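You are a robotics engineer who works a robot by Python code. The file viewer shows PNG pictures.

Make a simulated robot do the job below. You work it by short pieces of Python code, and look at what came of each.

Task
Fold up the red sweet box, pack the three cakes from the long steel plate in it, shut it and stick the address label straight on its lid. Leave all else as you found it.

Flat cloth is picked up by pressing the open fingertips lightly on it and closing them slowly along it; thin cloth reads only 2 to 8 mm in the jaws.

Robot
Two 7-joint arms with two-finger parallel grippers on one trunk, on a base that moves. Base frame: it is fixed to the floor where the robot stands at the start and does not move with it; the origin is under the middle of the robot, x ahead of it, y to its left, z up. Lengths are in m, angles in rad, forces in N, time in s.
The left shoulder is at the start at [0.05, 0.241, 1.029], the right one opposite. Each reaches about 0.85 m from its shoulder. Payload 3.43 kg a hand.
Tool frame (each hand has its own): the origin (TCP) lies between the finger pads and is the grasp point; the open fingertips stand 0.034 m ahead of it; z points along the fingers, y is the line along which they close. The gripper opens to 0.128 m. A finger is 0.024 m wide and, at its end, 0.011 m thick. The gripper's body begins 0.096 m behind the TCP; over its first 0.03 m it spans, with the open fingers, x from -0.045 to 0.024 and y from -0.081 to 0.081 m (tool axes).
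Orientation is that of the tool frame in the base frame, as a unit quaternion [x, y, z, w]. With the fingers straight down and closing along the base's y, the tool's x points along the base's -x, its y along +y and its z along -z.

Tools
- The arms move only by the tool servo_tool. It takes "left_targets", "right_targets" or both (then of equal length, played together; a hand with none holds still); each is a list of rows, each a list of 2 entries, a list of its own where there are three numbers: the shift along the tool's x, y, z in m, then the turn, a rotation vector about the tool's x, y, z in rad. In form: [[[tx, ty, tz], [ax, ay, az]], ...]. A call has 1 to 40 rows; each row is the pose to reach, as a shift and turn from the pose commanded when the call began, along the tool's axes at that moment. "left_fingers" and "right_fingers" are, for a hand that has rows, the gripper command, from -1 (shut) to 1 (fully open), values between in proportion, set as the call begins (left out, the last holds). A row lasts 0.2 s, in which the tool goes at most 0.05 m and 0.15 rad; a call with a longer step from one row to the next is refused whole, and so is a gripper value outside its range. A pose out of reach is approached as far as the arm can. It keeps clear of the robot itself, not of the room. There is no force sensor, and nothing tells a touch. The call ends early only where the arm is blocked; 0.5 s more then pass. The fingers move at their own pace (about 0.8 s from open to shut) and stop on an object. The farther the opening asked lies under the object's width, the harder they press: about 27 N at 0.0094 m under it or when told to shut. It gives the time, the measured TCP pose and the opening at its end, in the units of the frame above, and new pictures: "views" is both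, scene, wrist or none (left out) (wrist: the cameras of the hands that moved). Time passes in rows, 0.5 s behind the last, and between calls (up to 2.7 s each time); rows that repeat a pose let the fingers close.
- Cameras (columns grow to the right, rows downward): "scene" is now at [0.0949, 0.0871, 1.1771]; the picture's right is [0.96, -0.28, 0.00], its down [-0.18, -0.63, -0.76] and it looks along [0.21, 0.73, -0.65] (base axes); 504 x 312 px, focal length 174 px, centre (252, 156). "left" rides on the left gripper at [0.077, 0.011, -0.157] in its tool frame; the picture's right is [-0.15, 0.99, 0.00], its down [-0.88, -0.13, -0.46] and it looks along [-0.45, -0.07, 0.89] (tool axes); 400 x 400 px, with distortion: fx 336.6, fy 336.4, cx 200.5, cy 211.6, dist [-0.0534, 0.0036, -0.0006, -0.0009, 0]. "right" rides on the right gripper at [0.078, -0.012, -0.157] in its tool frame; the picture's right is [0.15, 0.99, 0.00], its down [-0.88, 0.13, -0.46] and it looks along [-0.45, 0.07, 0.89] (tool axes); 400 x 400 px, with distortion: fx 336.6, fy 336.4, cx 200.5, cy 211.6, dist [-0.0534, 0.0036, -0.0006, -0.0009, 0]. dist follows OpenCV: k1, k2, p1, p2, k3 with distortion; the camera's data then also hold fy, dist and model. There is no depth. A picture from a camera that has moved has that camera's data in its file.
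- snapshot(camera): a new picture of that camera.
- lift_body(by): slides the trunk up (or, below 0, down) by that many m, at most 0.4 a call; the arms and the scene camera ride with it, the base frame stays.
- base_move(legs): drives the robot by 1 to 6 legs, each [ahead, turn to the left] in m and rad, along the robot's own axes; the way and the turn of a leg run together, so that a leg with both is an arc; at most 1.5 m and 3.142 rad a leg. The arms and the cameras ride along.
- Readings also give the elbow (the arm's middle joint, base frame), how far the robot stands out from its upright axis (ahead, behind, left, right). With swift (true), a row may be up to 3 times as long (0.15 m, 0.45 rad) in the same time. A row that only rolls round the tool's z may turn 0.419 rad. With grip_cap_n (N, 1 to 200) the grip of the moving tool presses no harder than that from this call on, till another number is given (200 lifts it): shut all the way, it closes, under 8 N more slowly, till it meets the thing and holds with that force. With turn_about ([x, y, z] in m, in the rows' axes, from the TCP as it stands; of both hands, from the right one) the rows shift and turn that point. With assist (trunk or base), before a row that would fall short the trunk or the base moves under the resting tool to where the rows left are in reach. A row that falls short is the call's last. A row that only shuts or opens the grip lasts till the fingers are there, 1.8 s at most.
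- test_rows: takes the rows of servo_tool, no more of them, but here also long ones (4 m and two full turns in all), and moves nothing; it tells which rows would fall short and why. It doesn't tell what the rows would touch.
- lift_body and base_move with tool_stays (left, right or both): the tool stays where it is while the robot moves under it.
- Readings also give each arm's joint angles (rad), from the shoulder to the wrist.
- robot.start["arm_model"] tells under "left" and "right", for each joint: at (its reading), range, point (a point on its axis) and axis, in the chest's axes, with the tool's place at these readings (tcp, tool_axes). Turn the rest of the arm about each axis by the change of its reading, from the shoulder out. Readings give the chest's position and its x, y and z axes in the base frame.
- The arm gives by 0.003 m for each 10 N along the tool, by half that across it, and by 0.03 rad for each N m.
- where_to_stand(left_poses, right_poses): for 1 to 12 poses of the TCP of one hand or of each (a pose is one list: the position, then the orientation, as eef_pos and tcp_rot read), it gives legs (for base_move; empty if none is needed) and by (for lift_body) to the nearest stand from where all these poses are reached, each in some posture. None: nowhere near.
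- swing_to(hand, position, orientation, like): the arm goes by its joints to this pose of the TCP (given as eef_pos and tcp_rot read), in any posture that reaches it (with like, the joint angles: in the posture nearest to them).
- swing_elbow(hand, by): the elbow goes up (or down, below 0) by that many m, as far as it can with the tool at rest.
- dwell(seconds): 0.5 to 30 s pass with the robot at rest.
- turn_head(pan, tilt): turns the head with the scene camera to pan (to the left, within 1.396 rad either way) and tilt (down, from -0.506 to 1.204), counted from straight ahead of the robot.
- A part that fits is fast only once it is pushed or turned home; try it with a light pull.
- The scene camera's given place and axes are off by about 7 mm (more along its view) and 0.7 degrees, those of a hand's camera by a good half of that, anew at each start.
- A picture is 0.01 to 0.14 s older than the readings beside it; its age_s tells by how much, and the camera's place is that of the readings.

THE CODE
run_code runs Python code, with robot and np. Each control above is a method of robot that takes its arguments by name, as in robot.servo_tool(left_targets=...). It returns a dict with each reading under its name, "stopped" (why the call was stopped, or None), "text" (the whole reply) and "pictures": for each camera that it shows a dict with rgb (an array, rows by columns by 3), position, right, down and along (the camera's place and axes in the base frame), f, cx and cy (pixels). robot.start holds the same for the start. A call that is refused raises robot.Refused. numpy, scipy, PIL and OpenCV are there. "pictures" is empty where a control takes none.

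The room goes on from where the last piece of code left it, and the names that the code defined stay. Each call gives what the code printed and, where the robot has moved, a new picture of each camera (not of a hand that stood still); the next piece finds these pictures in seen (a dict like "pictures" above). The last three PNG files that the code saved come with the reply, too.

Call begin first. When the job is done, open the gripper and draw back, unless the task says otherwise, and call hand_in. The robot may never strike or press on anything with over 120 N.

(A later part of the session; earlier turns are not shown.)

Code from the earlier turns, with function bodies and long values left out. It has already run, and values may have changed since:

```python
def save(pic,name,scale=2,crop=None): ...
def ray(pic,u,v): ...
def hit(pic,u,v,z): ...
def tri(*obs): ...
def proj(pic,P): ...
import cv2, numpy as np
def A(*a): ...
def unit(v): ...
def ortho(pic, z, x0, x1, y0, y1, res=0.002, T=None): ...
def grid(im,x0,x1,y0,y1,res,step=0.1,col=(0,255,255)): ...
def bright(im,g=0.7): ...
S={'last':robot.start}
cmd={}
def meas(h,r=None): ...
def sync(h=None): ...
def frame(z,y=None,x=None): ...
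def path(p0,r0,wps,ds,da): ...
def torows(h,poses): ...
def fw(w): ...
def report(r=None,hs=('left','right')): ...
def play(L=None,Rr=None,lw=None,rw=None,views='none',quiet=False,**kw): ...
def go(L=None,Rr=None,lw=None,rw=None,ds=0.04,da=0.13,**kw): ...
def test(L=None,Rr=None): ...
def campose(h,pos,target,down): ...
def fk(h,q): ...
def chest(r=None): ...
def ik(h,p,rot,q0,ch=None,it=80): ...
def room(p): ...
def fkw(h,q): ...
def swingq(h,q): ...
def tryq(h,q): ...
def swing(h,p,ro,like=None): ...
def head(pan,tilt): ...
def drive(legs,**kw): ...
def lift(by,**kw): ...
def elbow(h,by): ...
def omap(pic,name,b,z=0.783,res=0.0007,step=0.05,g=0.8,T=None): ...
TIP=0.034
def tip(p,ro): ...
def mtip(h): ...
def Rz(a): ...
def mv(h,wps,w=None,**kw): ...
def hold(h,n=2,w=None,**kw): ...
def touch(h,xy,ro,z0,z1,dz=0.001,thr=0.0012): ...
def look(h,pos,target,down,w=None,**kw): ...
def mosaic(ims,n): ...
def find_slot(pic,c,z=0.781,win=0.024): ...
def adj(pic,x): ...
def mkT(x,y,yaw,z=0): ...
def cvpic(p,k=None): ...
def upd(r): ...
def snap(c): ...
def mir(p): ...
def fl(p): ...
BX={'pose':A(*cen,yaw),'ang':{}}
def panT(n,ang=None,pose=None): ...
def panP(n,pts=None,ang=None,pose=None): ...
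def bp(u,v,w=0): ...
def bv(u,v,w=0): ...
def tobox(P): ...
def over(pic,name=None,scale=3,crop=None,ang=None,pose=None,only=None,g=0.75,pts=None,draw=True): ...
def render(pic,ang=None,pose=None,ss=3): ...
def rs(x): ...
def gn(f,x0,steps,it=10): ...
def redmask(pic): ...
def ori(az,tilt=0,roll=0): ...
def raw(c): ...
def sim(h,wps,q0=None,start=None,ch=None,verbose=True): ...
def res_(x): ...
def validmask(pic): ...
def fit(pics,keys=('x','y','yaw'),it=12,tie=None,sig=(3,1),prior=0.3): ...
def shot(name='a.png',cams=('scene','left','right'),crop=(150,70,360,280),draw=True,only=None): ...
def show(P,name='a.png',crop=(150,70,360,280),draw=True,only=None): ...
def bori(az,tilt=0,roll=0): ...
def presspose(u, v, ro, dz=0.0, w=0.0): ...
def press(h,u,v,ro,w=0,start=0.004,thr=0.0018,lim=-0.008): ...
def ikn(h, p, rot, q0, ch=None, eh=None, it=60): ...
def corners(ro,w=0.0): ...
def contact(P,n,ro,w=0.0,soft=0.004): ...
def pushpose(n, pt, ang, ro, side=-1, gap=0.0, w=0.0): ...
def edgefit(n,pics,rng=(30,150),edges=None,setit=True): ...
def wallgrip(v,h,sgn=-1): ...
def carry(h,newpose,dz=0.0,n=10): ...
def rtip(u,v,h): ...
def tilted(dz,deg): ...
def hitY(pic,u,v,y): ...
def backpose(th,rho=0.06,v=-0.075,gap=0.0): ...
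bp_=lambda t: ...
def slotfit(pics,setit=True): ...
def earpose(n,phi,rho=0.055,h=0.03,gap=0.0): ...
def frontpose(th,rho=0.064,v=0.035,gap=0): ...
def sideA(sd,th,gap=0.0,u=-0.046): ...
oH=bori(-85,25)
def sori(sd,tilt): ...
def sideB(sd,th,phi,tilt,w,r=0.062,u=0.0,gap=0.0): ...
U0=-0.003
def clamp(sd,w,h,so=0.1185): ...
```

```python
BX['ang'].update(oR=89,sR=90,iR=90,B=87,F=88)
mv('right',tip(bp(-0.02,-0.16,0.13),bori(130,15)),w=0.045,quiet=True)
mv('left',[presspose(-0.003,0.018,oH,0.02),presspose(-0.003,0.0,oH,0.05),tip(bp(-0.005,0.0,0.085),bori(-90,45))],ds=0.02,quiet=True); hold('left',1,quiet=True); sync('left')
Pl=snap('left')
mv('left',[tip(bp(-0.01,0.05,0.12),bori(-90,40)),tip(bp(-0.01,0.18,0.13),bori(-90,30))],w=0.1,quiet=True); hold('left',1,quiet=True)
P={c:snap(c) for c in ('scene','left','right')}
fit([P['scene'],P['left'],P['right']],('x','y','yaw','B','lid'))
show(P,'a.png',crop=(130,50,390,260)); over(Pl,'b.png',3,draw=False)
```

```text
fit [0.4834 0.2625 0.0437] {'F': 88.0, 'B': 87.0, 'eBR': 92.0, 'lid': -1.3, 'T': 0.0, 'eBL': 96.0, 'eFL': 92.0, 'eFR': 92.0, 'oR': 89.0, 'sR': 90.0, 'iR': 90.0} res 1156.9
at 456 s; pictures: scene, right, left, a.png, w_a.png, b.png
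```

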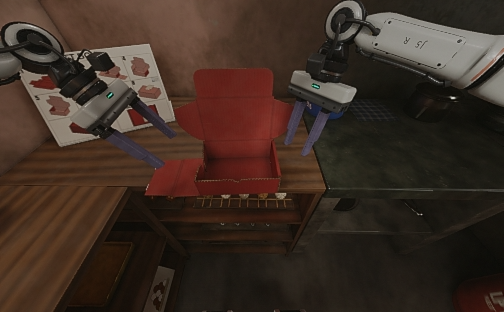

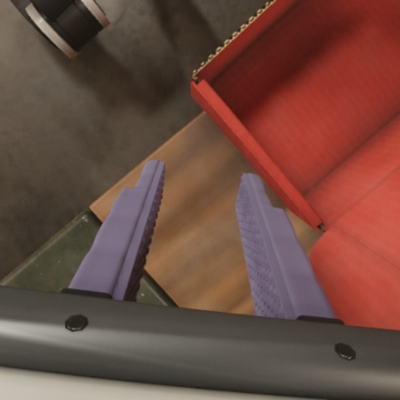

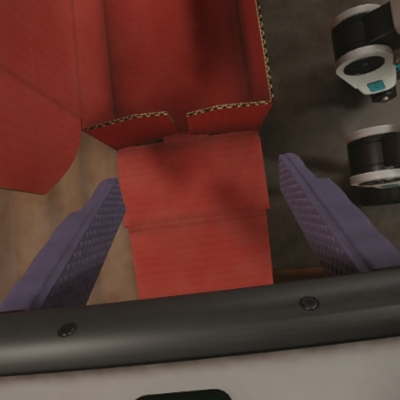

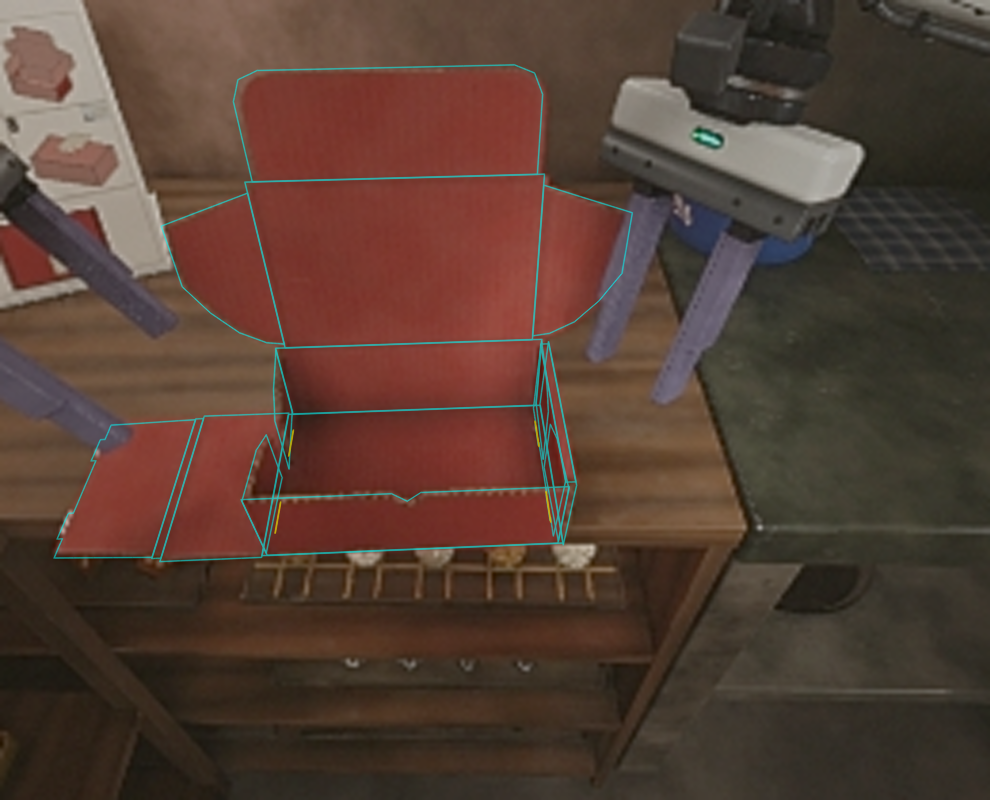

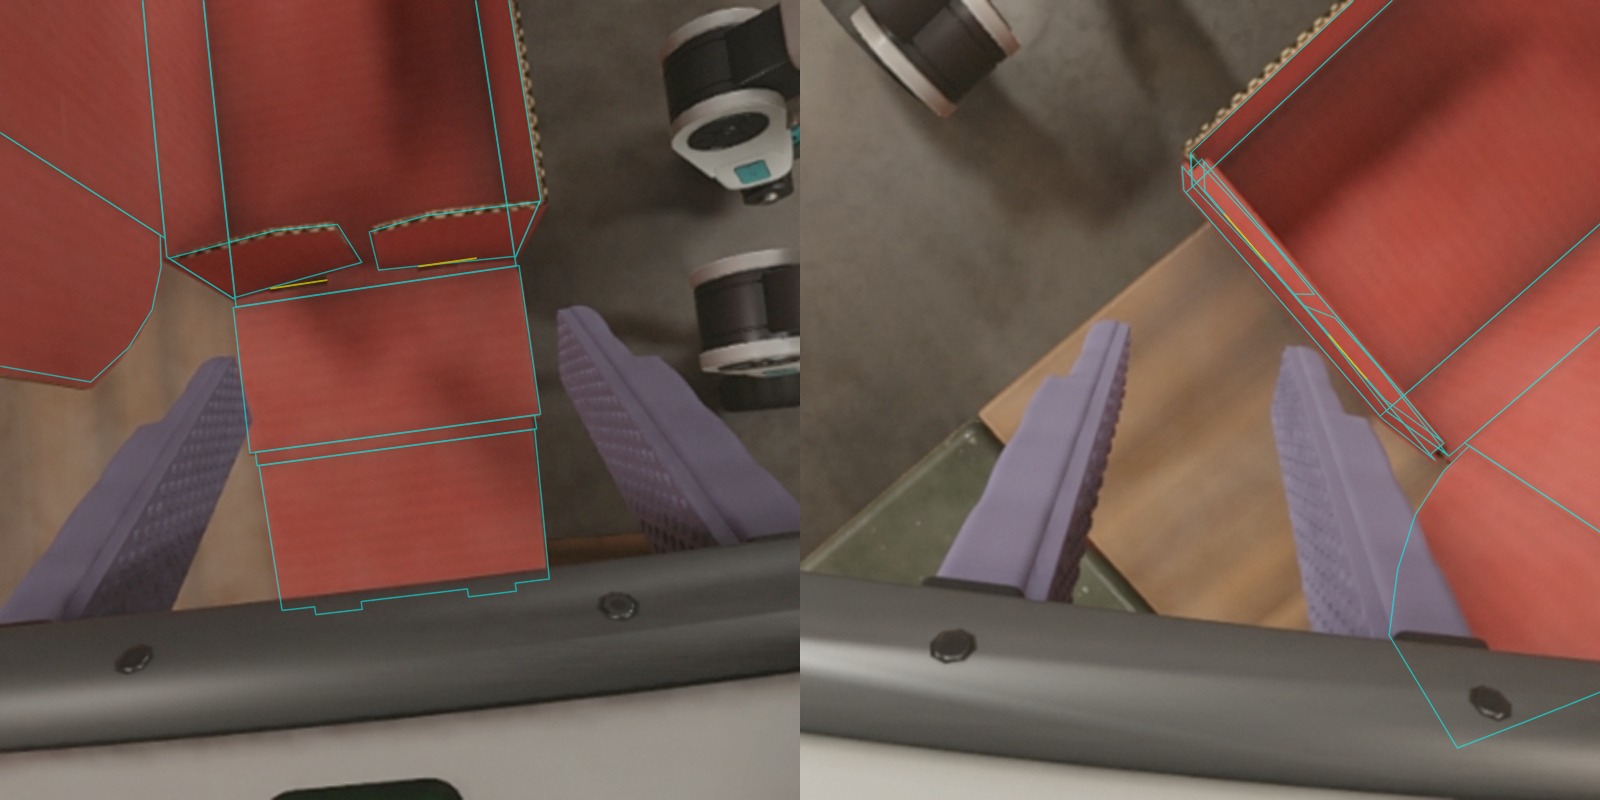

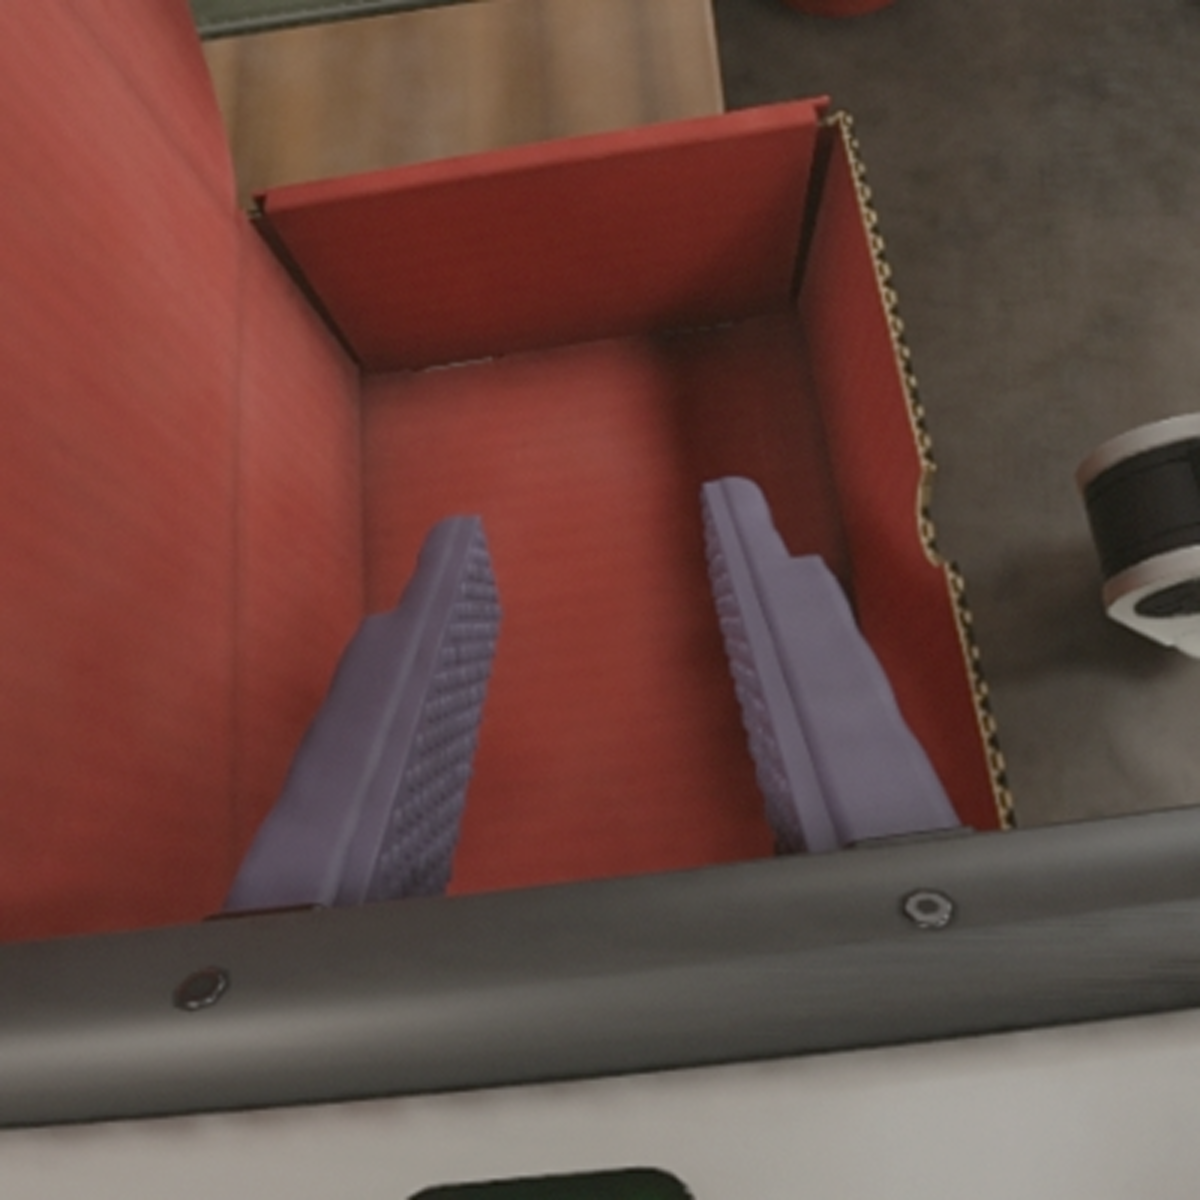

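```python
BX['pose']=A(0.4832,0.2632,0.0437); BX['ang'].update(B=86,F=86,lid=0)
sync()
oH=bori(85,25)
mv('right',[presspose(-0.003,-0.018,oH,0.11)],quiet=True); mv('right',[presspose(-0.003,-0.018,oH,0.01)],ds=0.02,quiet=True)
mv('right',[presspose(-0.003,-0.018,oH,-0.007)],ds=0.005)
def sideA(sd,th,gap=0.0):
    sv=1 if sd=='L' else -1
    ro=bori(-sv*np.interp(th,[20,88],[60,78]),np.interp(th,[20,88],[52,48]))
    return pushpose('o'+sd,(np.interp(th,[-5,35],[-0.056,-0.054]),sv*0.176),{'o'+sd:th},ro,gap=gap)
s0=sideA('L',-34)
wl=[(s0[0]+A(-0.03,0.005,0.09),s0[1]),(s0[0]+A(-0.035,0,0),s0[1]),s0]
arc=[sideA('L',t) for t in (-20,-10,0,10,20,30,40,50,60,70,80,87)]
sim('left',wl+arc[6:7]+arc[-1:]); test(L=wl+arc); print([(w[0]+w[1].apply([0,0,TIP])).round(3) for w in wl])
```

```text
R p [0.4785 0.2316 0.8182] err mm [-1.8  0.9  6.7] rot err [ 0.004 -0.003  0.   ] w 0.0453 elb [0.323, -0.125, 1.074] q [1.52, 0.4, -1.68, 1.48, -1.4, 1.04, -0.5]
  sim l [ 1.89  1.61 -2.25  2.22 -1.19  0.5  -0.78] err 0.0000 min|q6| 0.50 elb [0.03 0.77 1.08] wr [0.27 0.61 0.99]
  sim l [ 1.61  1.43 -2.32  2.1  -0.8   0.2  -1.3 ] err 0.0001 min|q6| 0.20 elb [0.08 0.76 1.08] wr [0.26 0.61 0.9 ]
  sim l [ 1.57  1.34 -2.23  1.99 -0.69  0.23 -1.35] err 0.0000 min|q6| 0.21 elb [0.1  0.76 1.08] wr [0.3  0.61 0.9 ]
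  sim l [ 1.88  1.39 -2.29  2.   -0.84  0.5  -1.12] err 0.0000 min|q6| 0.29 elb [0.09 0.76 1.1 ] wr [0.33 0.62 0.98]
  sim l [ 1.89  1.21 -2.22  1.91 -0.75  0.66 -1.18] err 0.0000 min|q6| 0.56 elb [0.14 0.74 1.12] wr [0.38 0.59 1.01]
every row is in reach
[array([0.383, 0.431, 0.828]), array([0.378, 0.426, 0.738]), array([0.413, 0.426, 0.738])]
at 461 s; pictures: scene, right
```

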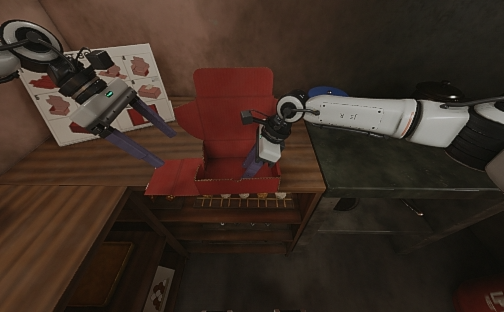

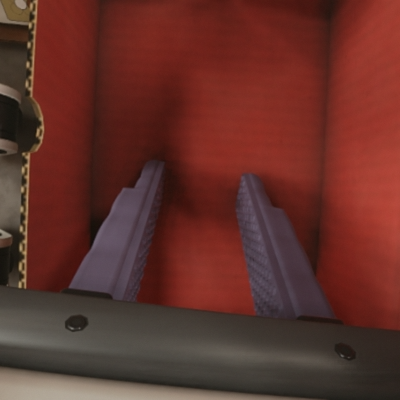

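```python
wl=[(s0[0]+A(-0.042,0.005,0.09),s0[1]),(s0[0]+A(-0.044,0,0),s0[1]),s0]
hold('left',1,w=0.0,grip_cap_n=200,quiet=True)
mv('left',wl[0],ds=0.03)
elbow('left',-0.06)
mv('left',wl[1],ds=0.02)
mv('left',wl[2:]+arc[:7],ds=0.008)
BX['ang']['oL']=43
P=shot('a.png',cams=('scene','left'),crop=(100,50,360,260))
```

```text
L p [0.3576 0.4534 0.8482] err mm [ 1.5 -0.2 -1.1] rot err [-0.002 -0.003  0.01 ] w 0.0003 elb [0.016, 0.766, 1.076] q [1.85, 1.65, -2.22, 2.26, -1.22, 0.51, -0.77]
L p [0.3573 0.4538 0.848 ] err mm [ 1.2  0.2 -1.3] rot err [-0.003  0.002  0.003] w 0.0003 elb [0.009, 0.764, 1.063] q [2.05, 1.67, -2.37, 2.26, -1.24, 0.56, -0.74]
L p [0.3555 0.4472 0.7597] err mm [ 1.4 -1.4  0.4] rot err [-0.003  0.002  0.003] w 0.0003 elb [0.065, 0.766, 1.07] q [1.82, 1.48, -2.5, 2.15, -0.91, 0.21, -1.19]
L p [0.4122 0.4569 0.8304] err mm [ 0.7  0.2 -0.5] rot err [ 0.002 -0.004  0.003] w 0.0003 elb [0.081, 0.763, 1.082] q [1.92, 1.42, -2.26, 2.02, -0.9, 0.56, -1.03]
at 471 s; pictures: scene, left, a.png
```

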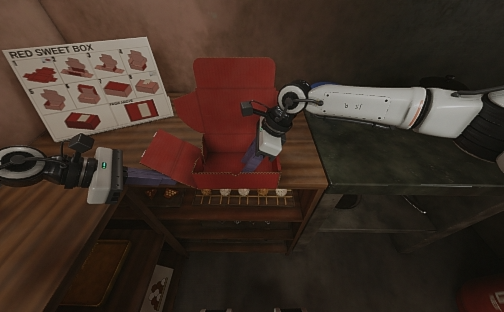

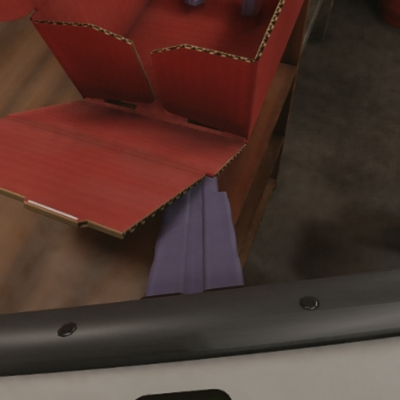

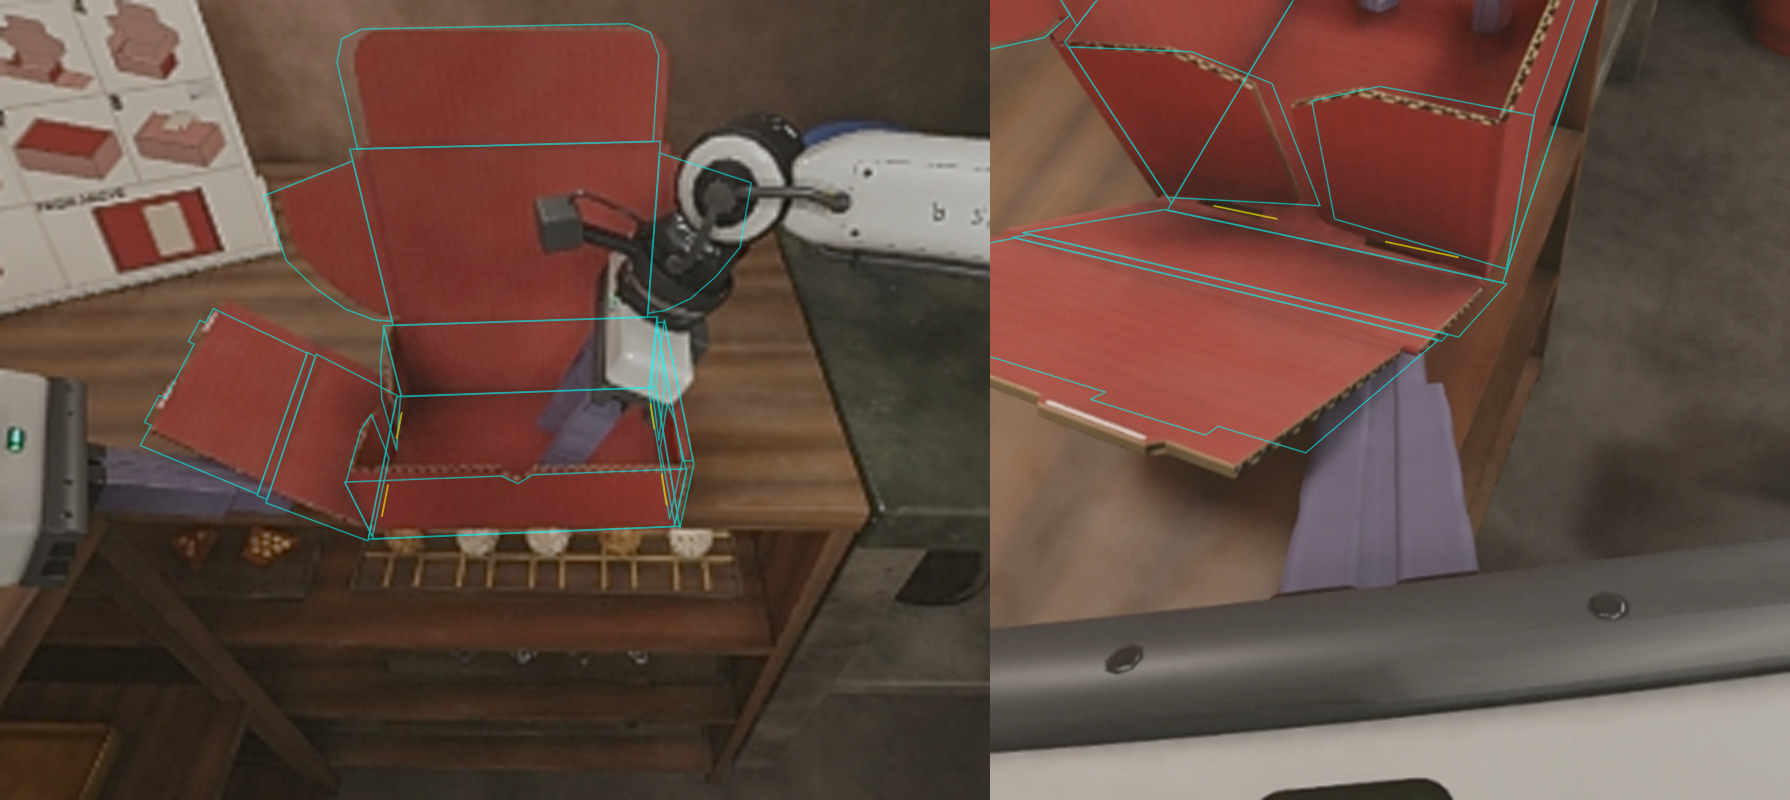

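```python
fit([P['scene'],P['left']],('x','y','yaw','oL'))
print(tobox(mtip('left')), S['last']['chest position'])
def sideA(sd,th,gap=0.0,u=-0.048):
    sv=1 if sd=='L' else -1
    ro=bori(-sv*np.interp(th,[20,88],[60,78]),np.interp(th,[20,88],[52,48]))
    return pushpose('o'+sd,(u,sv*0.176),{'o'+sd:th},ro,gap=gap)
mv('left',[sideA('L',t) for t in (50,60,70,80,87)],ds=0.007)
BX['ang']['oL']=87
P=shot('a.png',cams=('scene','left'),crop=(100,50,360,260))
mv('left',[sideA('L',t) for t in (70,55,40,28)],ds=0.012,quiet=True)
p,ro=cmd['left']; mv('left',[(p+A(-0.02,0.10,0.025),ro)],ds=0.025,quiet=True)
BX['ang']['oL']=49
P={c:snap(c) for c in ('scene','left')}
fit(list(P.values()),('x','y','yaw','oL')); show(P,'b.png',crop=(100,50,360,260)); report()
```

```text
fit [ 0.484   0.2659 -0.0004] {'F': 86.0, 'B': 86.0, 'eBR': 92.0, 'lid': 0.0, 'T': 0.0, 'eBL': 96.0, 'eFL': 92.0, 'eFR': 92.0, 'oR': 89.0, 'sR': 90.0, 'iR': 90.0, 'oL': 43.1} res 1494.4
[-0.0597  0.1676  0.0271] [-0.0251  0.2135  1.0697]
L p [0.4346 0.4228 0.8551] err mm [ 1.1  2.1 -1. ] rot err [-0.006 -0.004  0.002] w 0.0003 elb [0.145, 0.738, 1.091] q [1.86, 1.2, -2.1, 1.84, -0.73, 0.79, -1.2]
fit [0.4854 0.2615 0.0065] {'F': 86.0, 'B': 86.0, 'eBR': 92.0, 'lid': 0.0, 'T': 0.0, 'eBL': 96.0, 'eFL': 92.0, 'eFR': 92.0, 'oR': 89.0, 'sR': 90.0, 'iR': 90.0, 'oL': 45.5} res 1247.0
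L p [0.4068 0.567  0.8449] err mm [ 2.4 -1.   0.1] rot err [ 0.002 -0.001  0.   ] w 0.0003 elb [0.029, 0.768, 1.059] q [1.82, 1.6, -2.05, 1.79, -0.75, 0.91, -1.31]
R p [0.4802 0.2312 0.8191] err mm [-0.1  0.5  7.6] rot err [ 0.007 -0.004 -0.   ] w 0.045 elb [0.324, -0.129, 1.065] q [1.58, 0.4, -1.7, 1.49, -1.35, 1.05, -0.49]
at 477 s; pictures: scene, left, a.png, b.png
```

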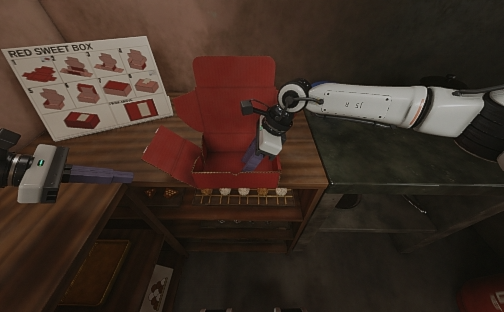

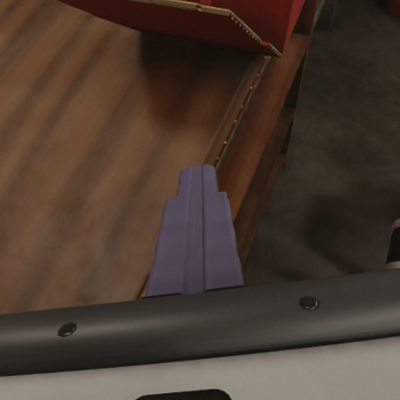

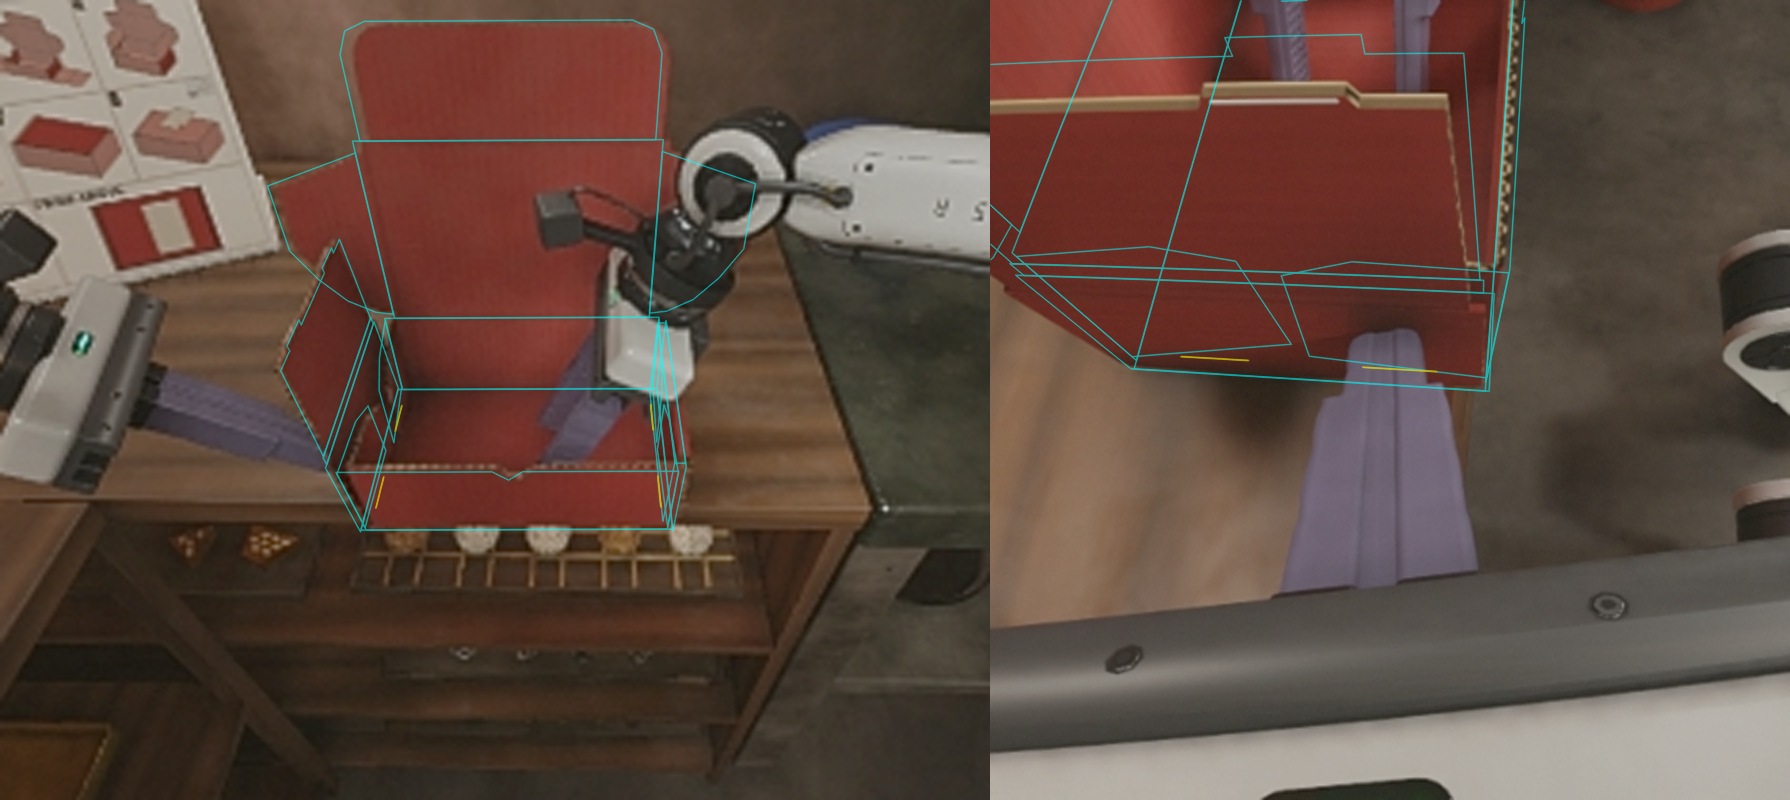

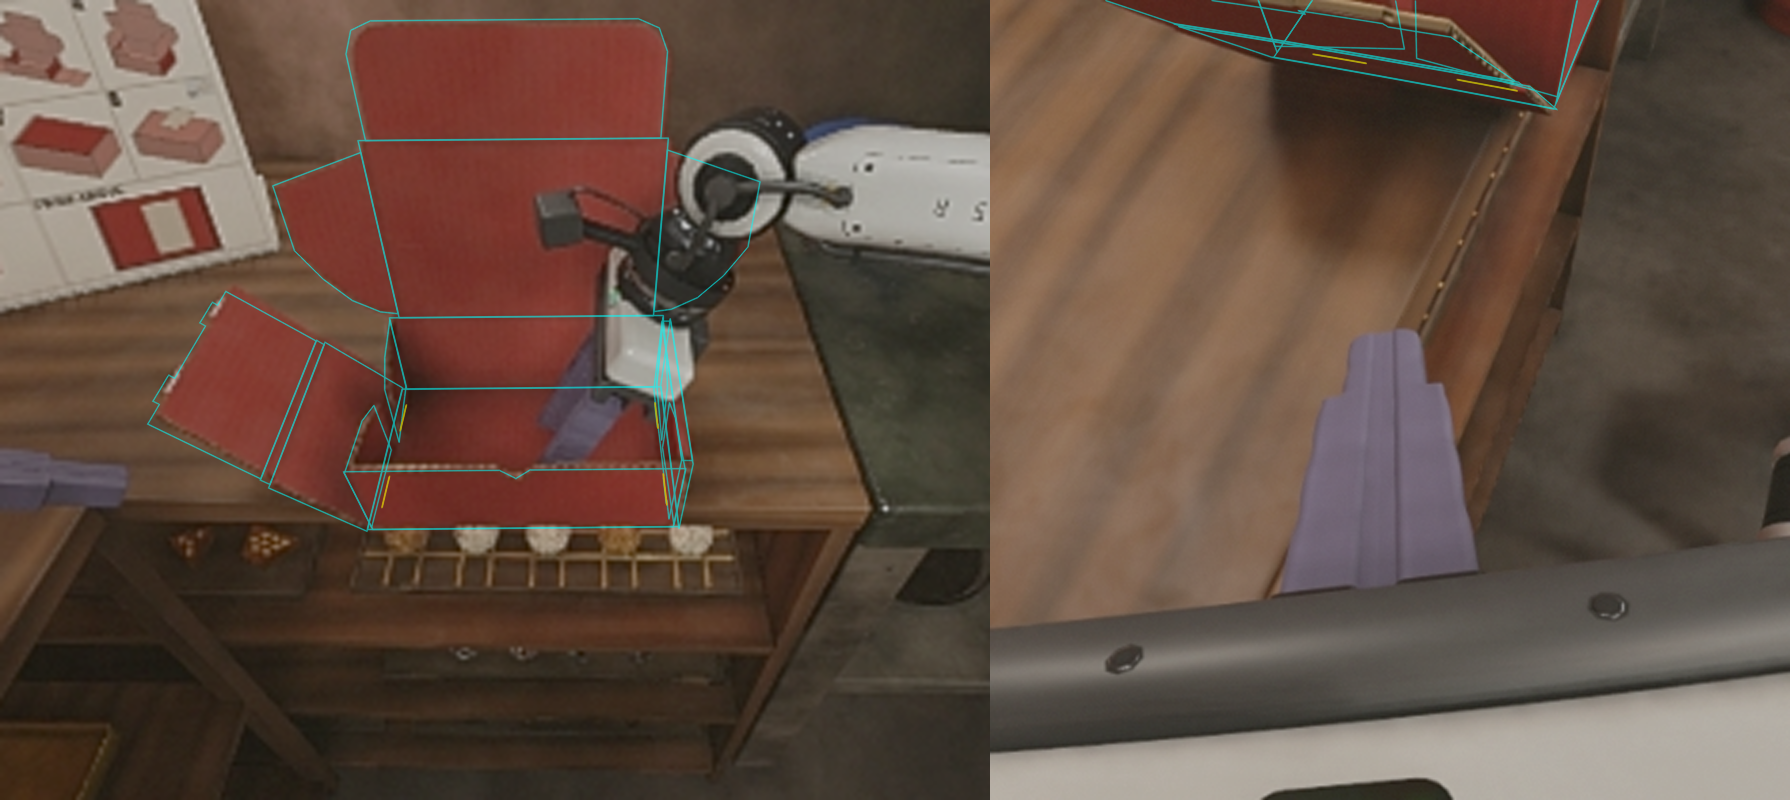

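```python
BX['pose']=A(0.4858,0.2625,0.005); sync('left')
b0=sideB('L',45,0,40,0.085,gap=0.025,u=U0)[0]
wl=[(b0[0]+bv(-0.02,0.035,0.01),Rz(0.25)*b0[1]),(b0[0]+bv(0,0.015,0),Rz(0.08)*b0[1]),b0]
ph1=[sideB('L',*a,u=U0)[0] for a in ((45,0,40,0.085),(53,6,39,0.085),(61,12,38,0.085),(69,19,37,0.085),(77,26,36,0.085),(84,33,35,0.085),(90,40,34,0.085),(90,50,32,0.085),(90,60,30,0.085))]
p,ro=cmd['left']; pre=[(p+A(0,0.03,0.05),ro),wl[0]]
sim('left',pre+wl[1:]+ph1[-1:]+[clamp('L',0.02,0.02)])
mv('left',pre,w=0.085,ds=0.02); sync('left')
mv('left',wl[1:],ds=0.015)
mv('left',ph1,ds=0.008)
BX['ang'].update(oL=90,sL=30,iL=30)
P=shot('a.png',cams=('scene','left'),crop=(130,70,330,230))
```

```text
sim l [ 1.9   1.64 -1.96  1.73 -0.77  1.09 -1.24] err 0.0000 min|q6| 0.97 elb [0.02 0.77 1.06] wr [0.32 0.76 1.04]
  sim l [ 1.8   1.28 -1.93  1.39 -0.79  1.26 -2.96] err 0.0002 min|q6| 1.10 elb [0.12 0.75 1.08] wr [0.42 0.74 1.05]
  sim l [ 1.21  1.1  -1.11  1.22 -1.08  1.54 -2.98] err 0.0002 min|q6| 1.32 elb [0.17 0.73 1.02] wr [0.47 0.73 1.04]
  sim l [ 1.08  1.01 -0.84  1.2  -1.22  1.67 -2.98] err 0.0001 min|q6| 1.67 elb [0.18 0.71 0.99] wr [0.48 0.71 1.04]
  sim l [ 1.25  0.75 -0.96  1.55 -1.42  1.59 -2.38] err 0.0000 min|q6| 1.59 elb [0.25 0.66 1.  ] wr [0.48 0.5  1.11]
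  sim l [ 1.36  0.53 -1.25  1.53 -1.76  1.77 -2.19] err 0.0000 min|q6| 1.62 elb [0.29 0.6  1.02] wr [0.48 0.37 1.07]
L p [0.4594 0.5982 0.8695] err mm [-1.7  1.5  0.3] rot err [-0.002  0.005 -0.001] w 0.0849 elb [0.126, 0.75, 1.091] q [1.77, 1.28, -1.92, 1.39, -0.79, 1.25, -2.97]
L p [0.4786 0.5611 0.8585] err mm [-2.7 -0.6 -0.7] rot err [ 0.002 -0.001 -0.001] w 0.0849 elb [0.179, 0.718, 1.015] q [1.14, 1.05, -1.01, 1.21, -1.14, 1.59, -3.01]
L p [0.4831 0.3806 0.9017] err mm [ 0.9  0.8 -1.4] rot err [-0.005 -0.003  0.001] w 0.0846 elb [0.248, 0.668, 1.023] q [1.31, 0.79, -1.09, 1.56, -1.37, 1.51, -2.4]
at 489 s; pictures: scene, left, a.png
```

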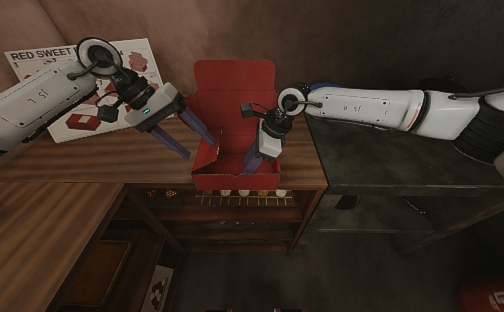

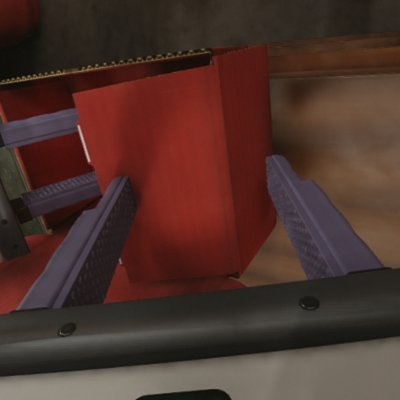

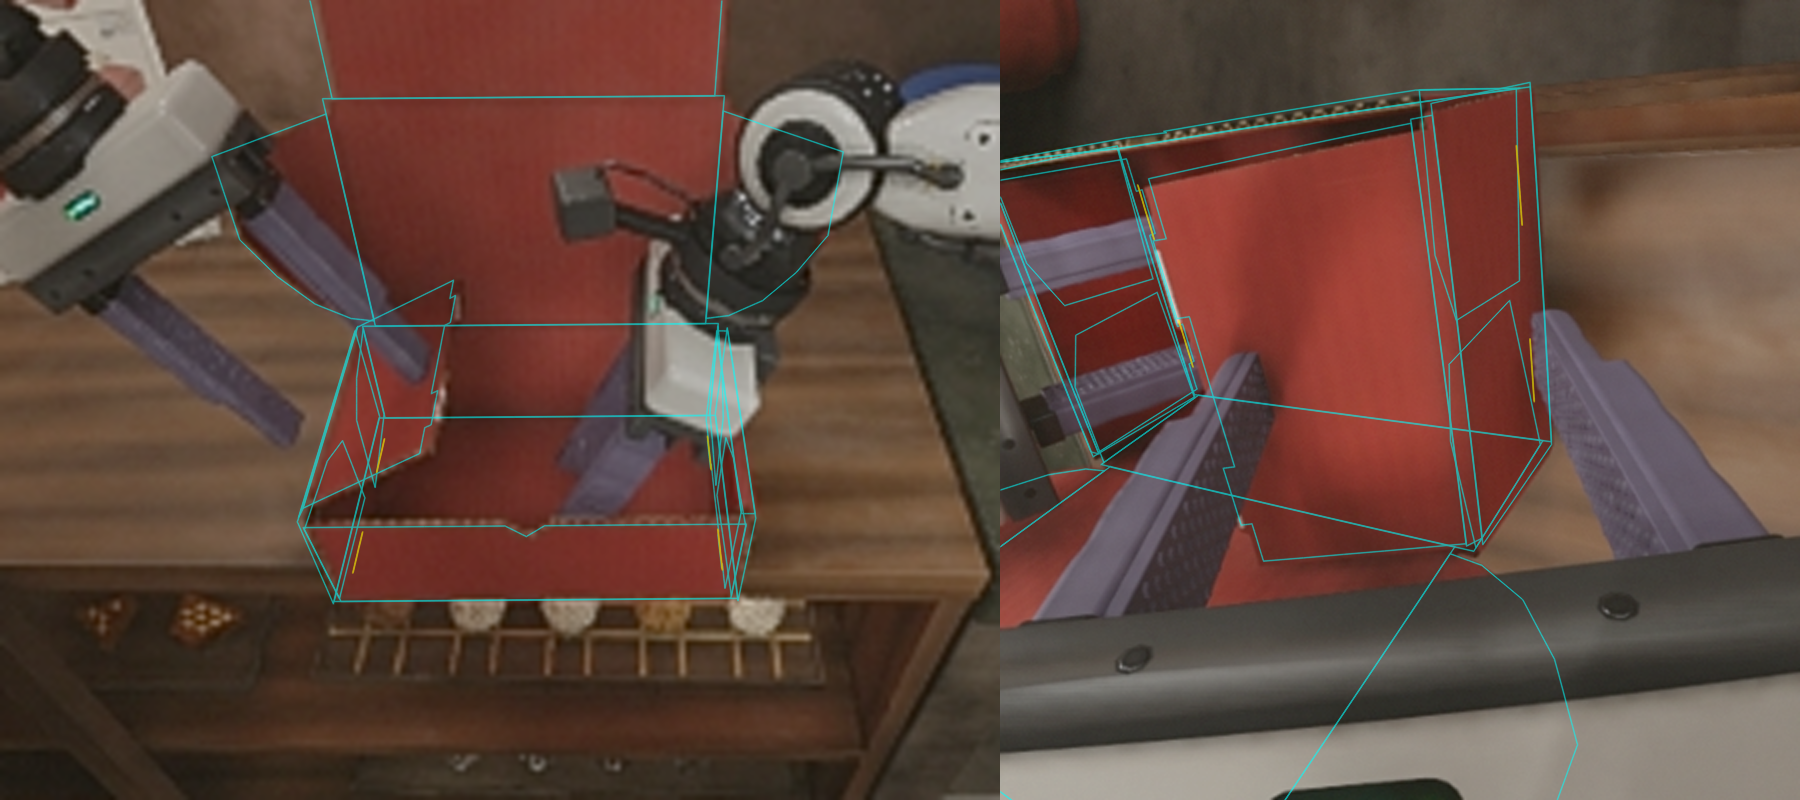

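```python
BX['pose']=A(0.4868,0.2622,0.005)
mv('left',[sideB('L',*a,u=U0)[0] for a in ((90,68,30,0.085),(90,76,30,0.085),(90,84,30,0.085),(90,90,30,0.085))],ds=0.007)
for a in ((90,98,25,0.080),(90,106,20,0.075),(90,114,16,0.070),(90,121,12,0.065)):
    mv('left',[sideB('L',*a,u=U0)[0]],w=a[3],ds=0.006,da=0.05,quiet=True)
report(hs=['left'])
BX['ang'].update(oL=90,sL=60,iL=61)
P=shot('a.png',cams=('scene','left'),crop=(130,70,330,230))
for a in ((90,128,8,0.060),(90,135,4,0.054),(90,141,1,0.049),(90,147,0,0.044)):
    mv('left',[sideB('L',*a,u=U0)[0]],w=a[3],ds=0.006,da=0.05,quiet=True)
for w,h in ((0.038,0.024),(0.032,0.021),(0.026,0.019)):
    mv('left',clamp('L',w,h),w=w,ds=0.004)
BX['ang'].update(oL=90,sL=75,iL=90)
P=shot('b.png',cams=('scene','left'),crop=(130,70,330,230))
```

```text
L p [0.4843 0.3655 0.8725] err mm [ 1.   0.3 -0.9] rot err [-0.003 -0.004  0.001] w 0.0851 elb [0.246, 0.66, 1.01] q [1.26, 0.76, -1.11, 1.56, -1.41, 1.44, -2.4]
L p [0.4844 0.3574 0.8576] err mm [ 1.   0.3 -0.5] rot err [-0.006 -0.006 -0.001] w 0.0656 elb [0.281, 0.622, 1.03] q [1.38, 0.62, -1.26, 1.55, -1.6, 1.6, -2.24]
L p [0.484  0.3626 0.8389] err mm [ 0.7  0.9 -0.9] rot err [-0.004 -0.001 -0.002] w 0.0385 elb [0.299, 0.595, 1.038] q [1.43, 0.52, -1.36, 1.52, -1.7, 1.69, -2.18]
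L p [0.4841 0.3636 0.8354] err mm [ 0.8 -1.1 -1.4] rot err [ 0.003 -0.007 -0.   ] w 0.0326 elb [0.301, 0.596, 1.037] q [1.42, 0.52, -1.37, 1.52, -1.71, 1.69, -2.17]
L p [0.4836 0.3668 0.8335] err mm [ 0.4 -0.9 -1.3] rot err [-0.005 -0.005 -0.   ] w 0.0285 elb [0.297, 0.6, 1.036] q [1.42, 0.54, -1.36, 1.53, -1.71, 1.68, -2.18]
at 502 s; pictures: scene, left, a.png, b.png
```

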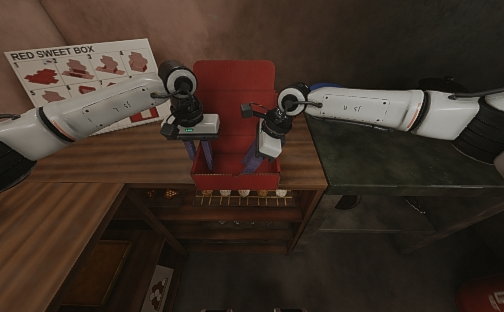

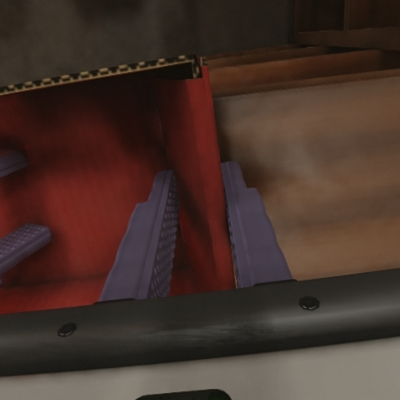

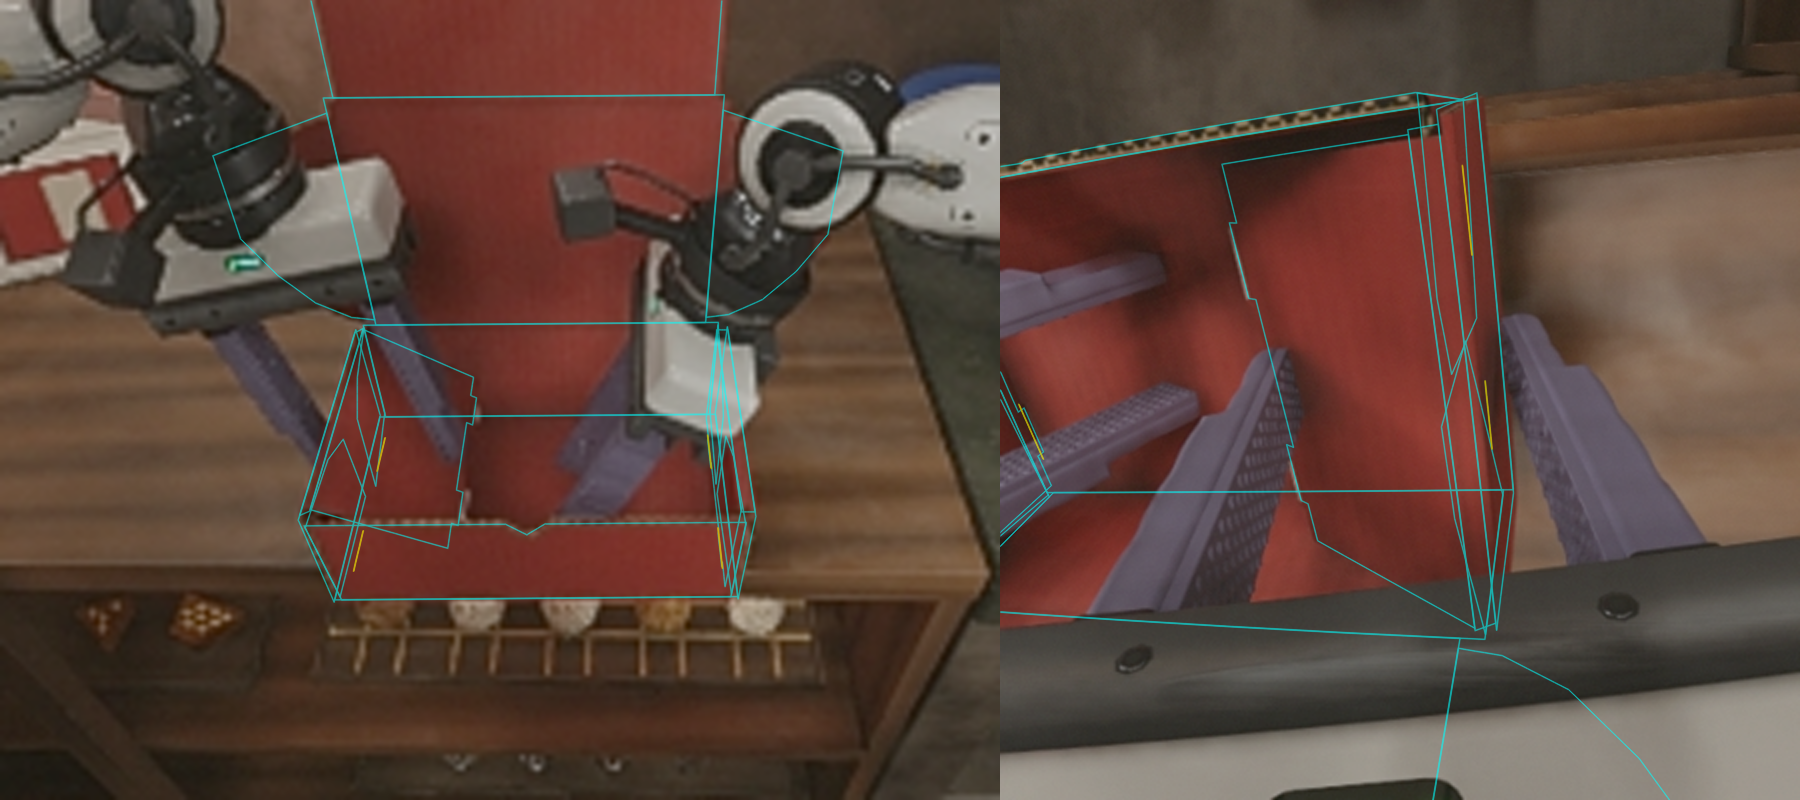

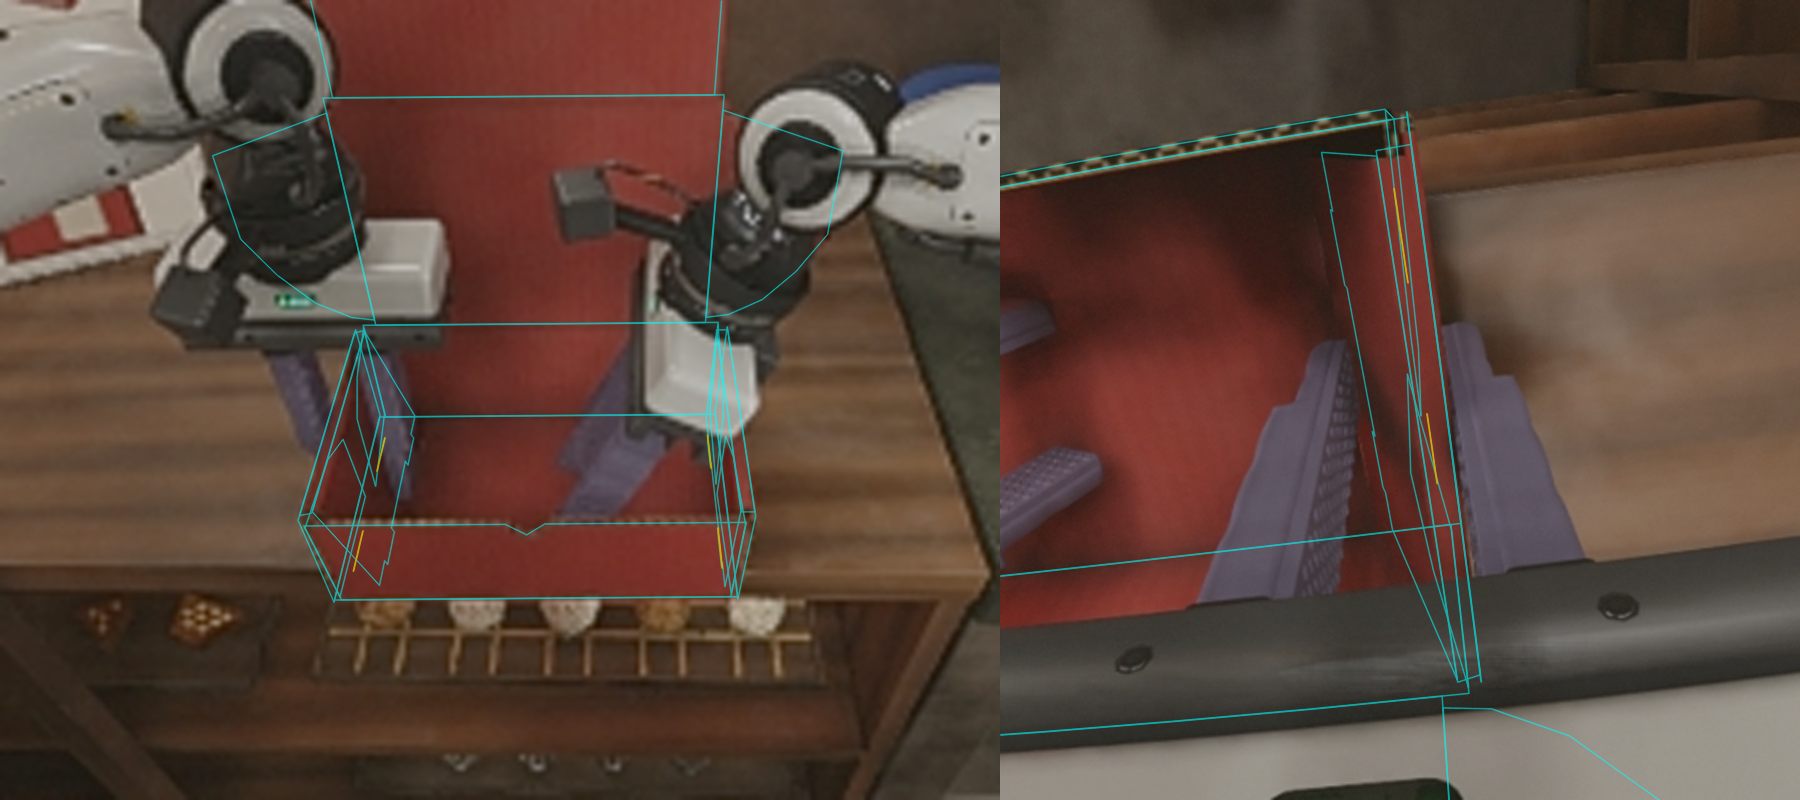

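```python
for i in range(6):
    w0=S['last']['left_grip_width']
    if i: 
        mv('left',clamp('L',w0+0.002,0.019,0.1185),w=w0+0.003,quiet=True); hold('left',1,quiet=True)
    mv('left',clamp('L',max(w0-0.005,0.010),0.021,0.118),w=max(w0-0.012,0.003),ds=0.0015)
    if S['last']['left_grip_width']<0.0125: break
hold('left',1,w=0.003)
P=shot('a.png',cams=('scene','left'),crop=(130,70,330,230),draw=False)
```

```text
L p [0.4841 0.3678 0.8339] err mm [ 0.8 -0.6 -2.9] rot err [-0.017 -0.004 -0.   ] w 0.0238 elb [0.296, 0.601, 1.036] q [1.42, 0.55, -1.36, 1.53, -1.7, 1.68, -2.18]
L p [0.4845 0.3703 0.835 ] err mm [ 1.3 -0.5 -1.8] rot err [-0.017 -0.004 -0.002] w 0.0192 elb [0.293, 0.604, 1.035] q [1.42, 0.55, -1.36, 1.53, -1.7, 1.68, -2.19]
L p [0.4842 0.3726 0.8342] err mm [ 0.9 -0.5 -2.6] rot err [-0.017 -0.004 -0.   ] w 0.0159 elb [0.293, 0.606, 1.036] q [1.41, 0.56, -1.36, 1.53, -1.7, 1.68, -2.19]
L p [0.4843 0.3763 0.8349] err mm [ 1.1  1.5 -1.9] rot err [-0.003 -0.003 -0.002] w 0.009 elb [0.292, 0.604, 1.038] q [1.42, 0.56, -1.36, 1.53, -1.7, 1.69, -2.2]
L p [0.4843 0.3763 0.8349] err mm [ 1.1  1.5 -1.9] rot err [-0.    -0.002 -0.   ] w 0.009 elb [0.292, 0.606, 1.037] q [1.42, 0.55, -1.36, 1.53, -1.71, 1.69, -2.2]
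at 509 s; pictures: scene, left, a.png
```

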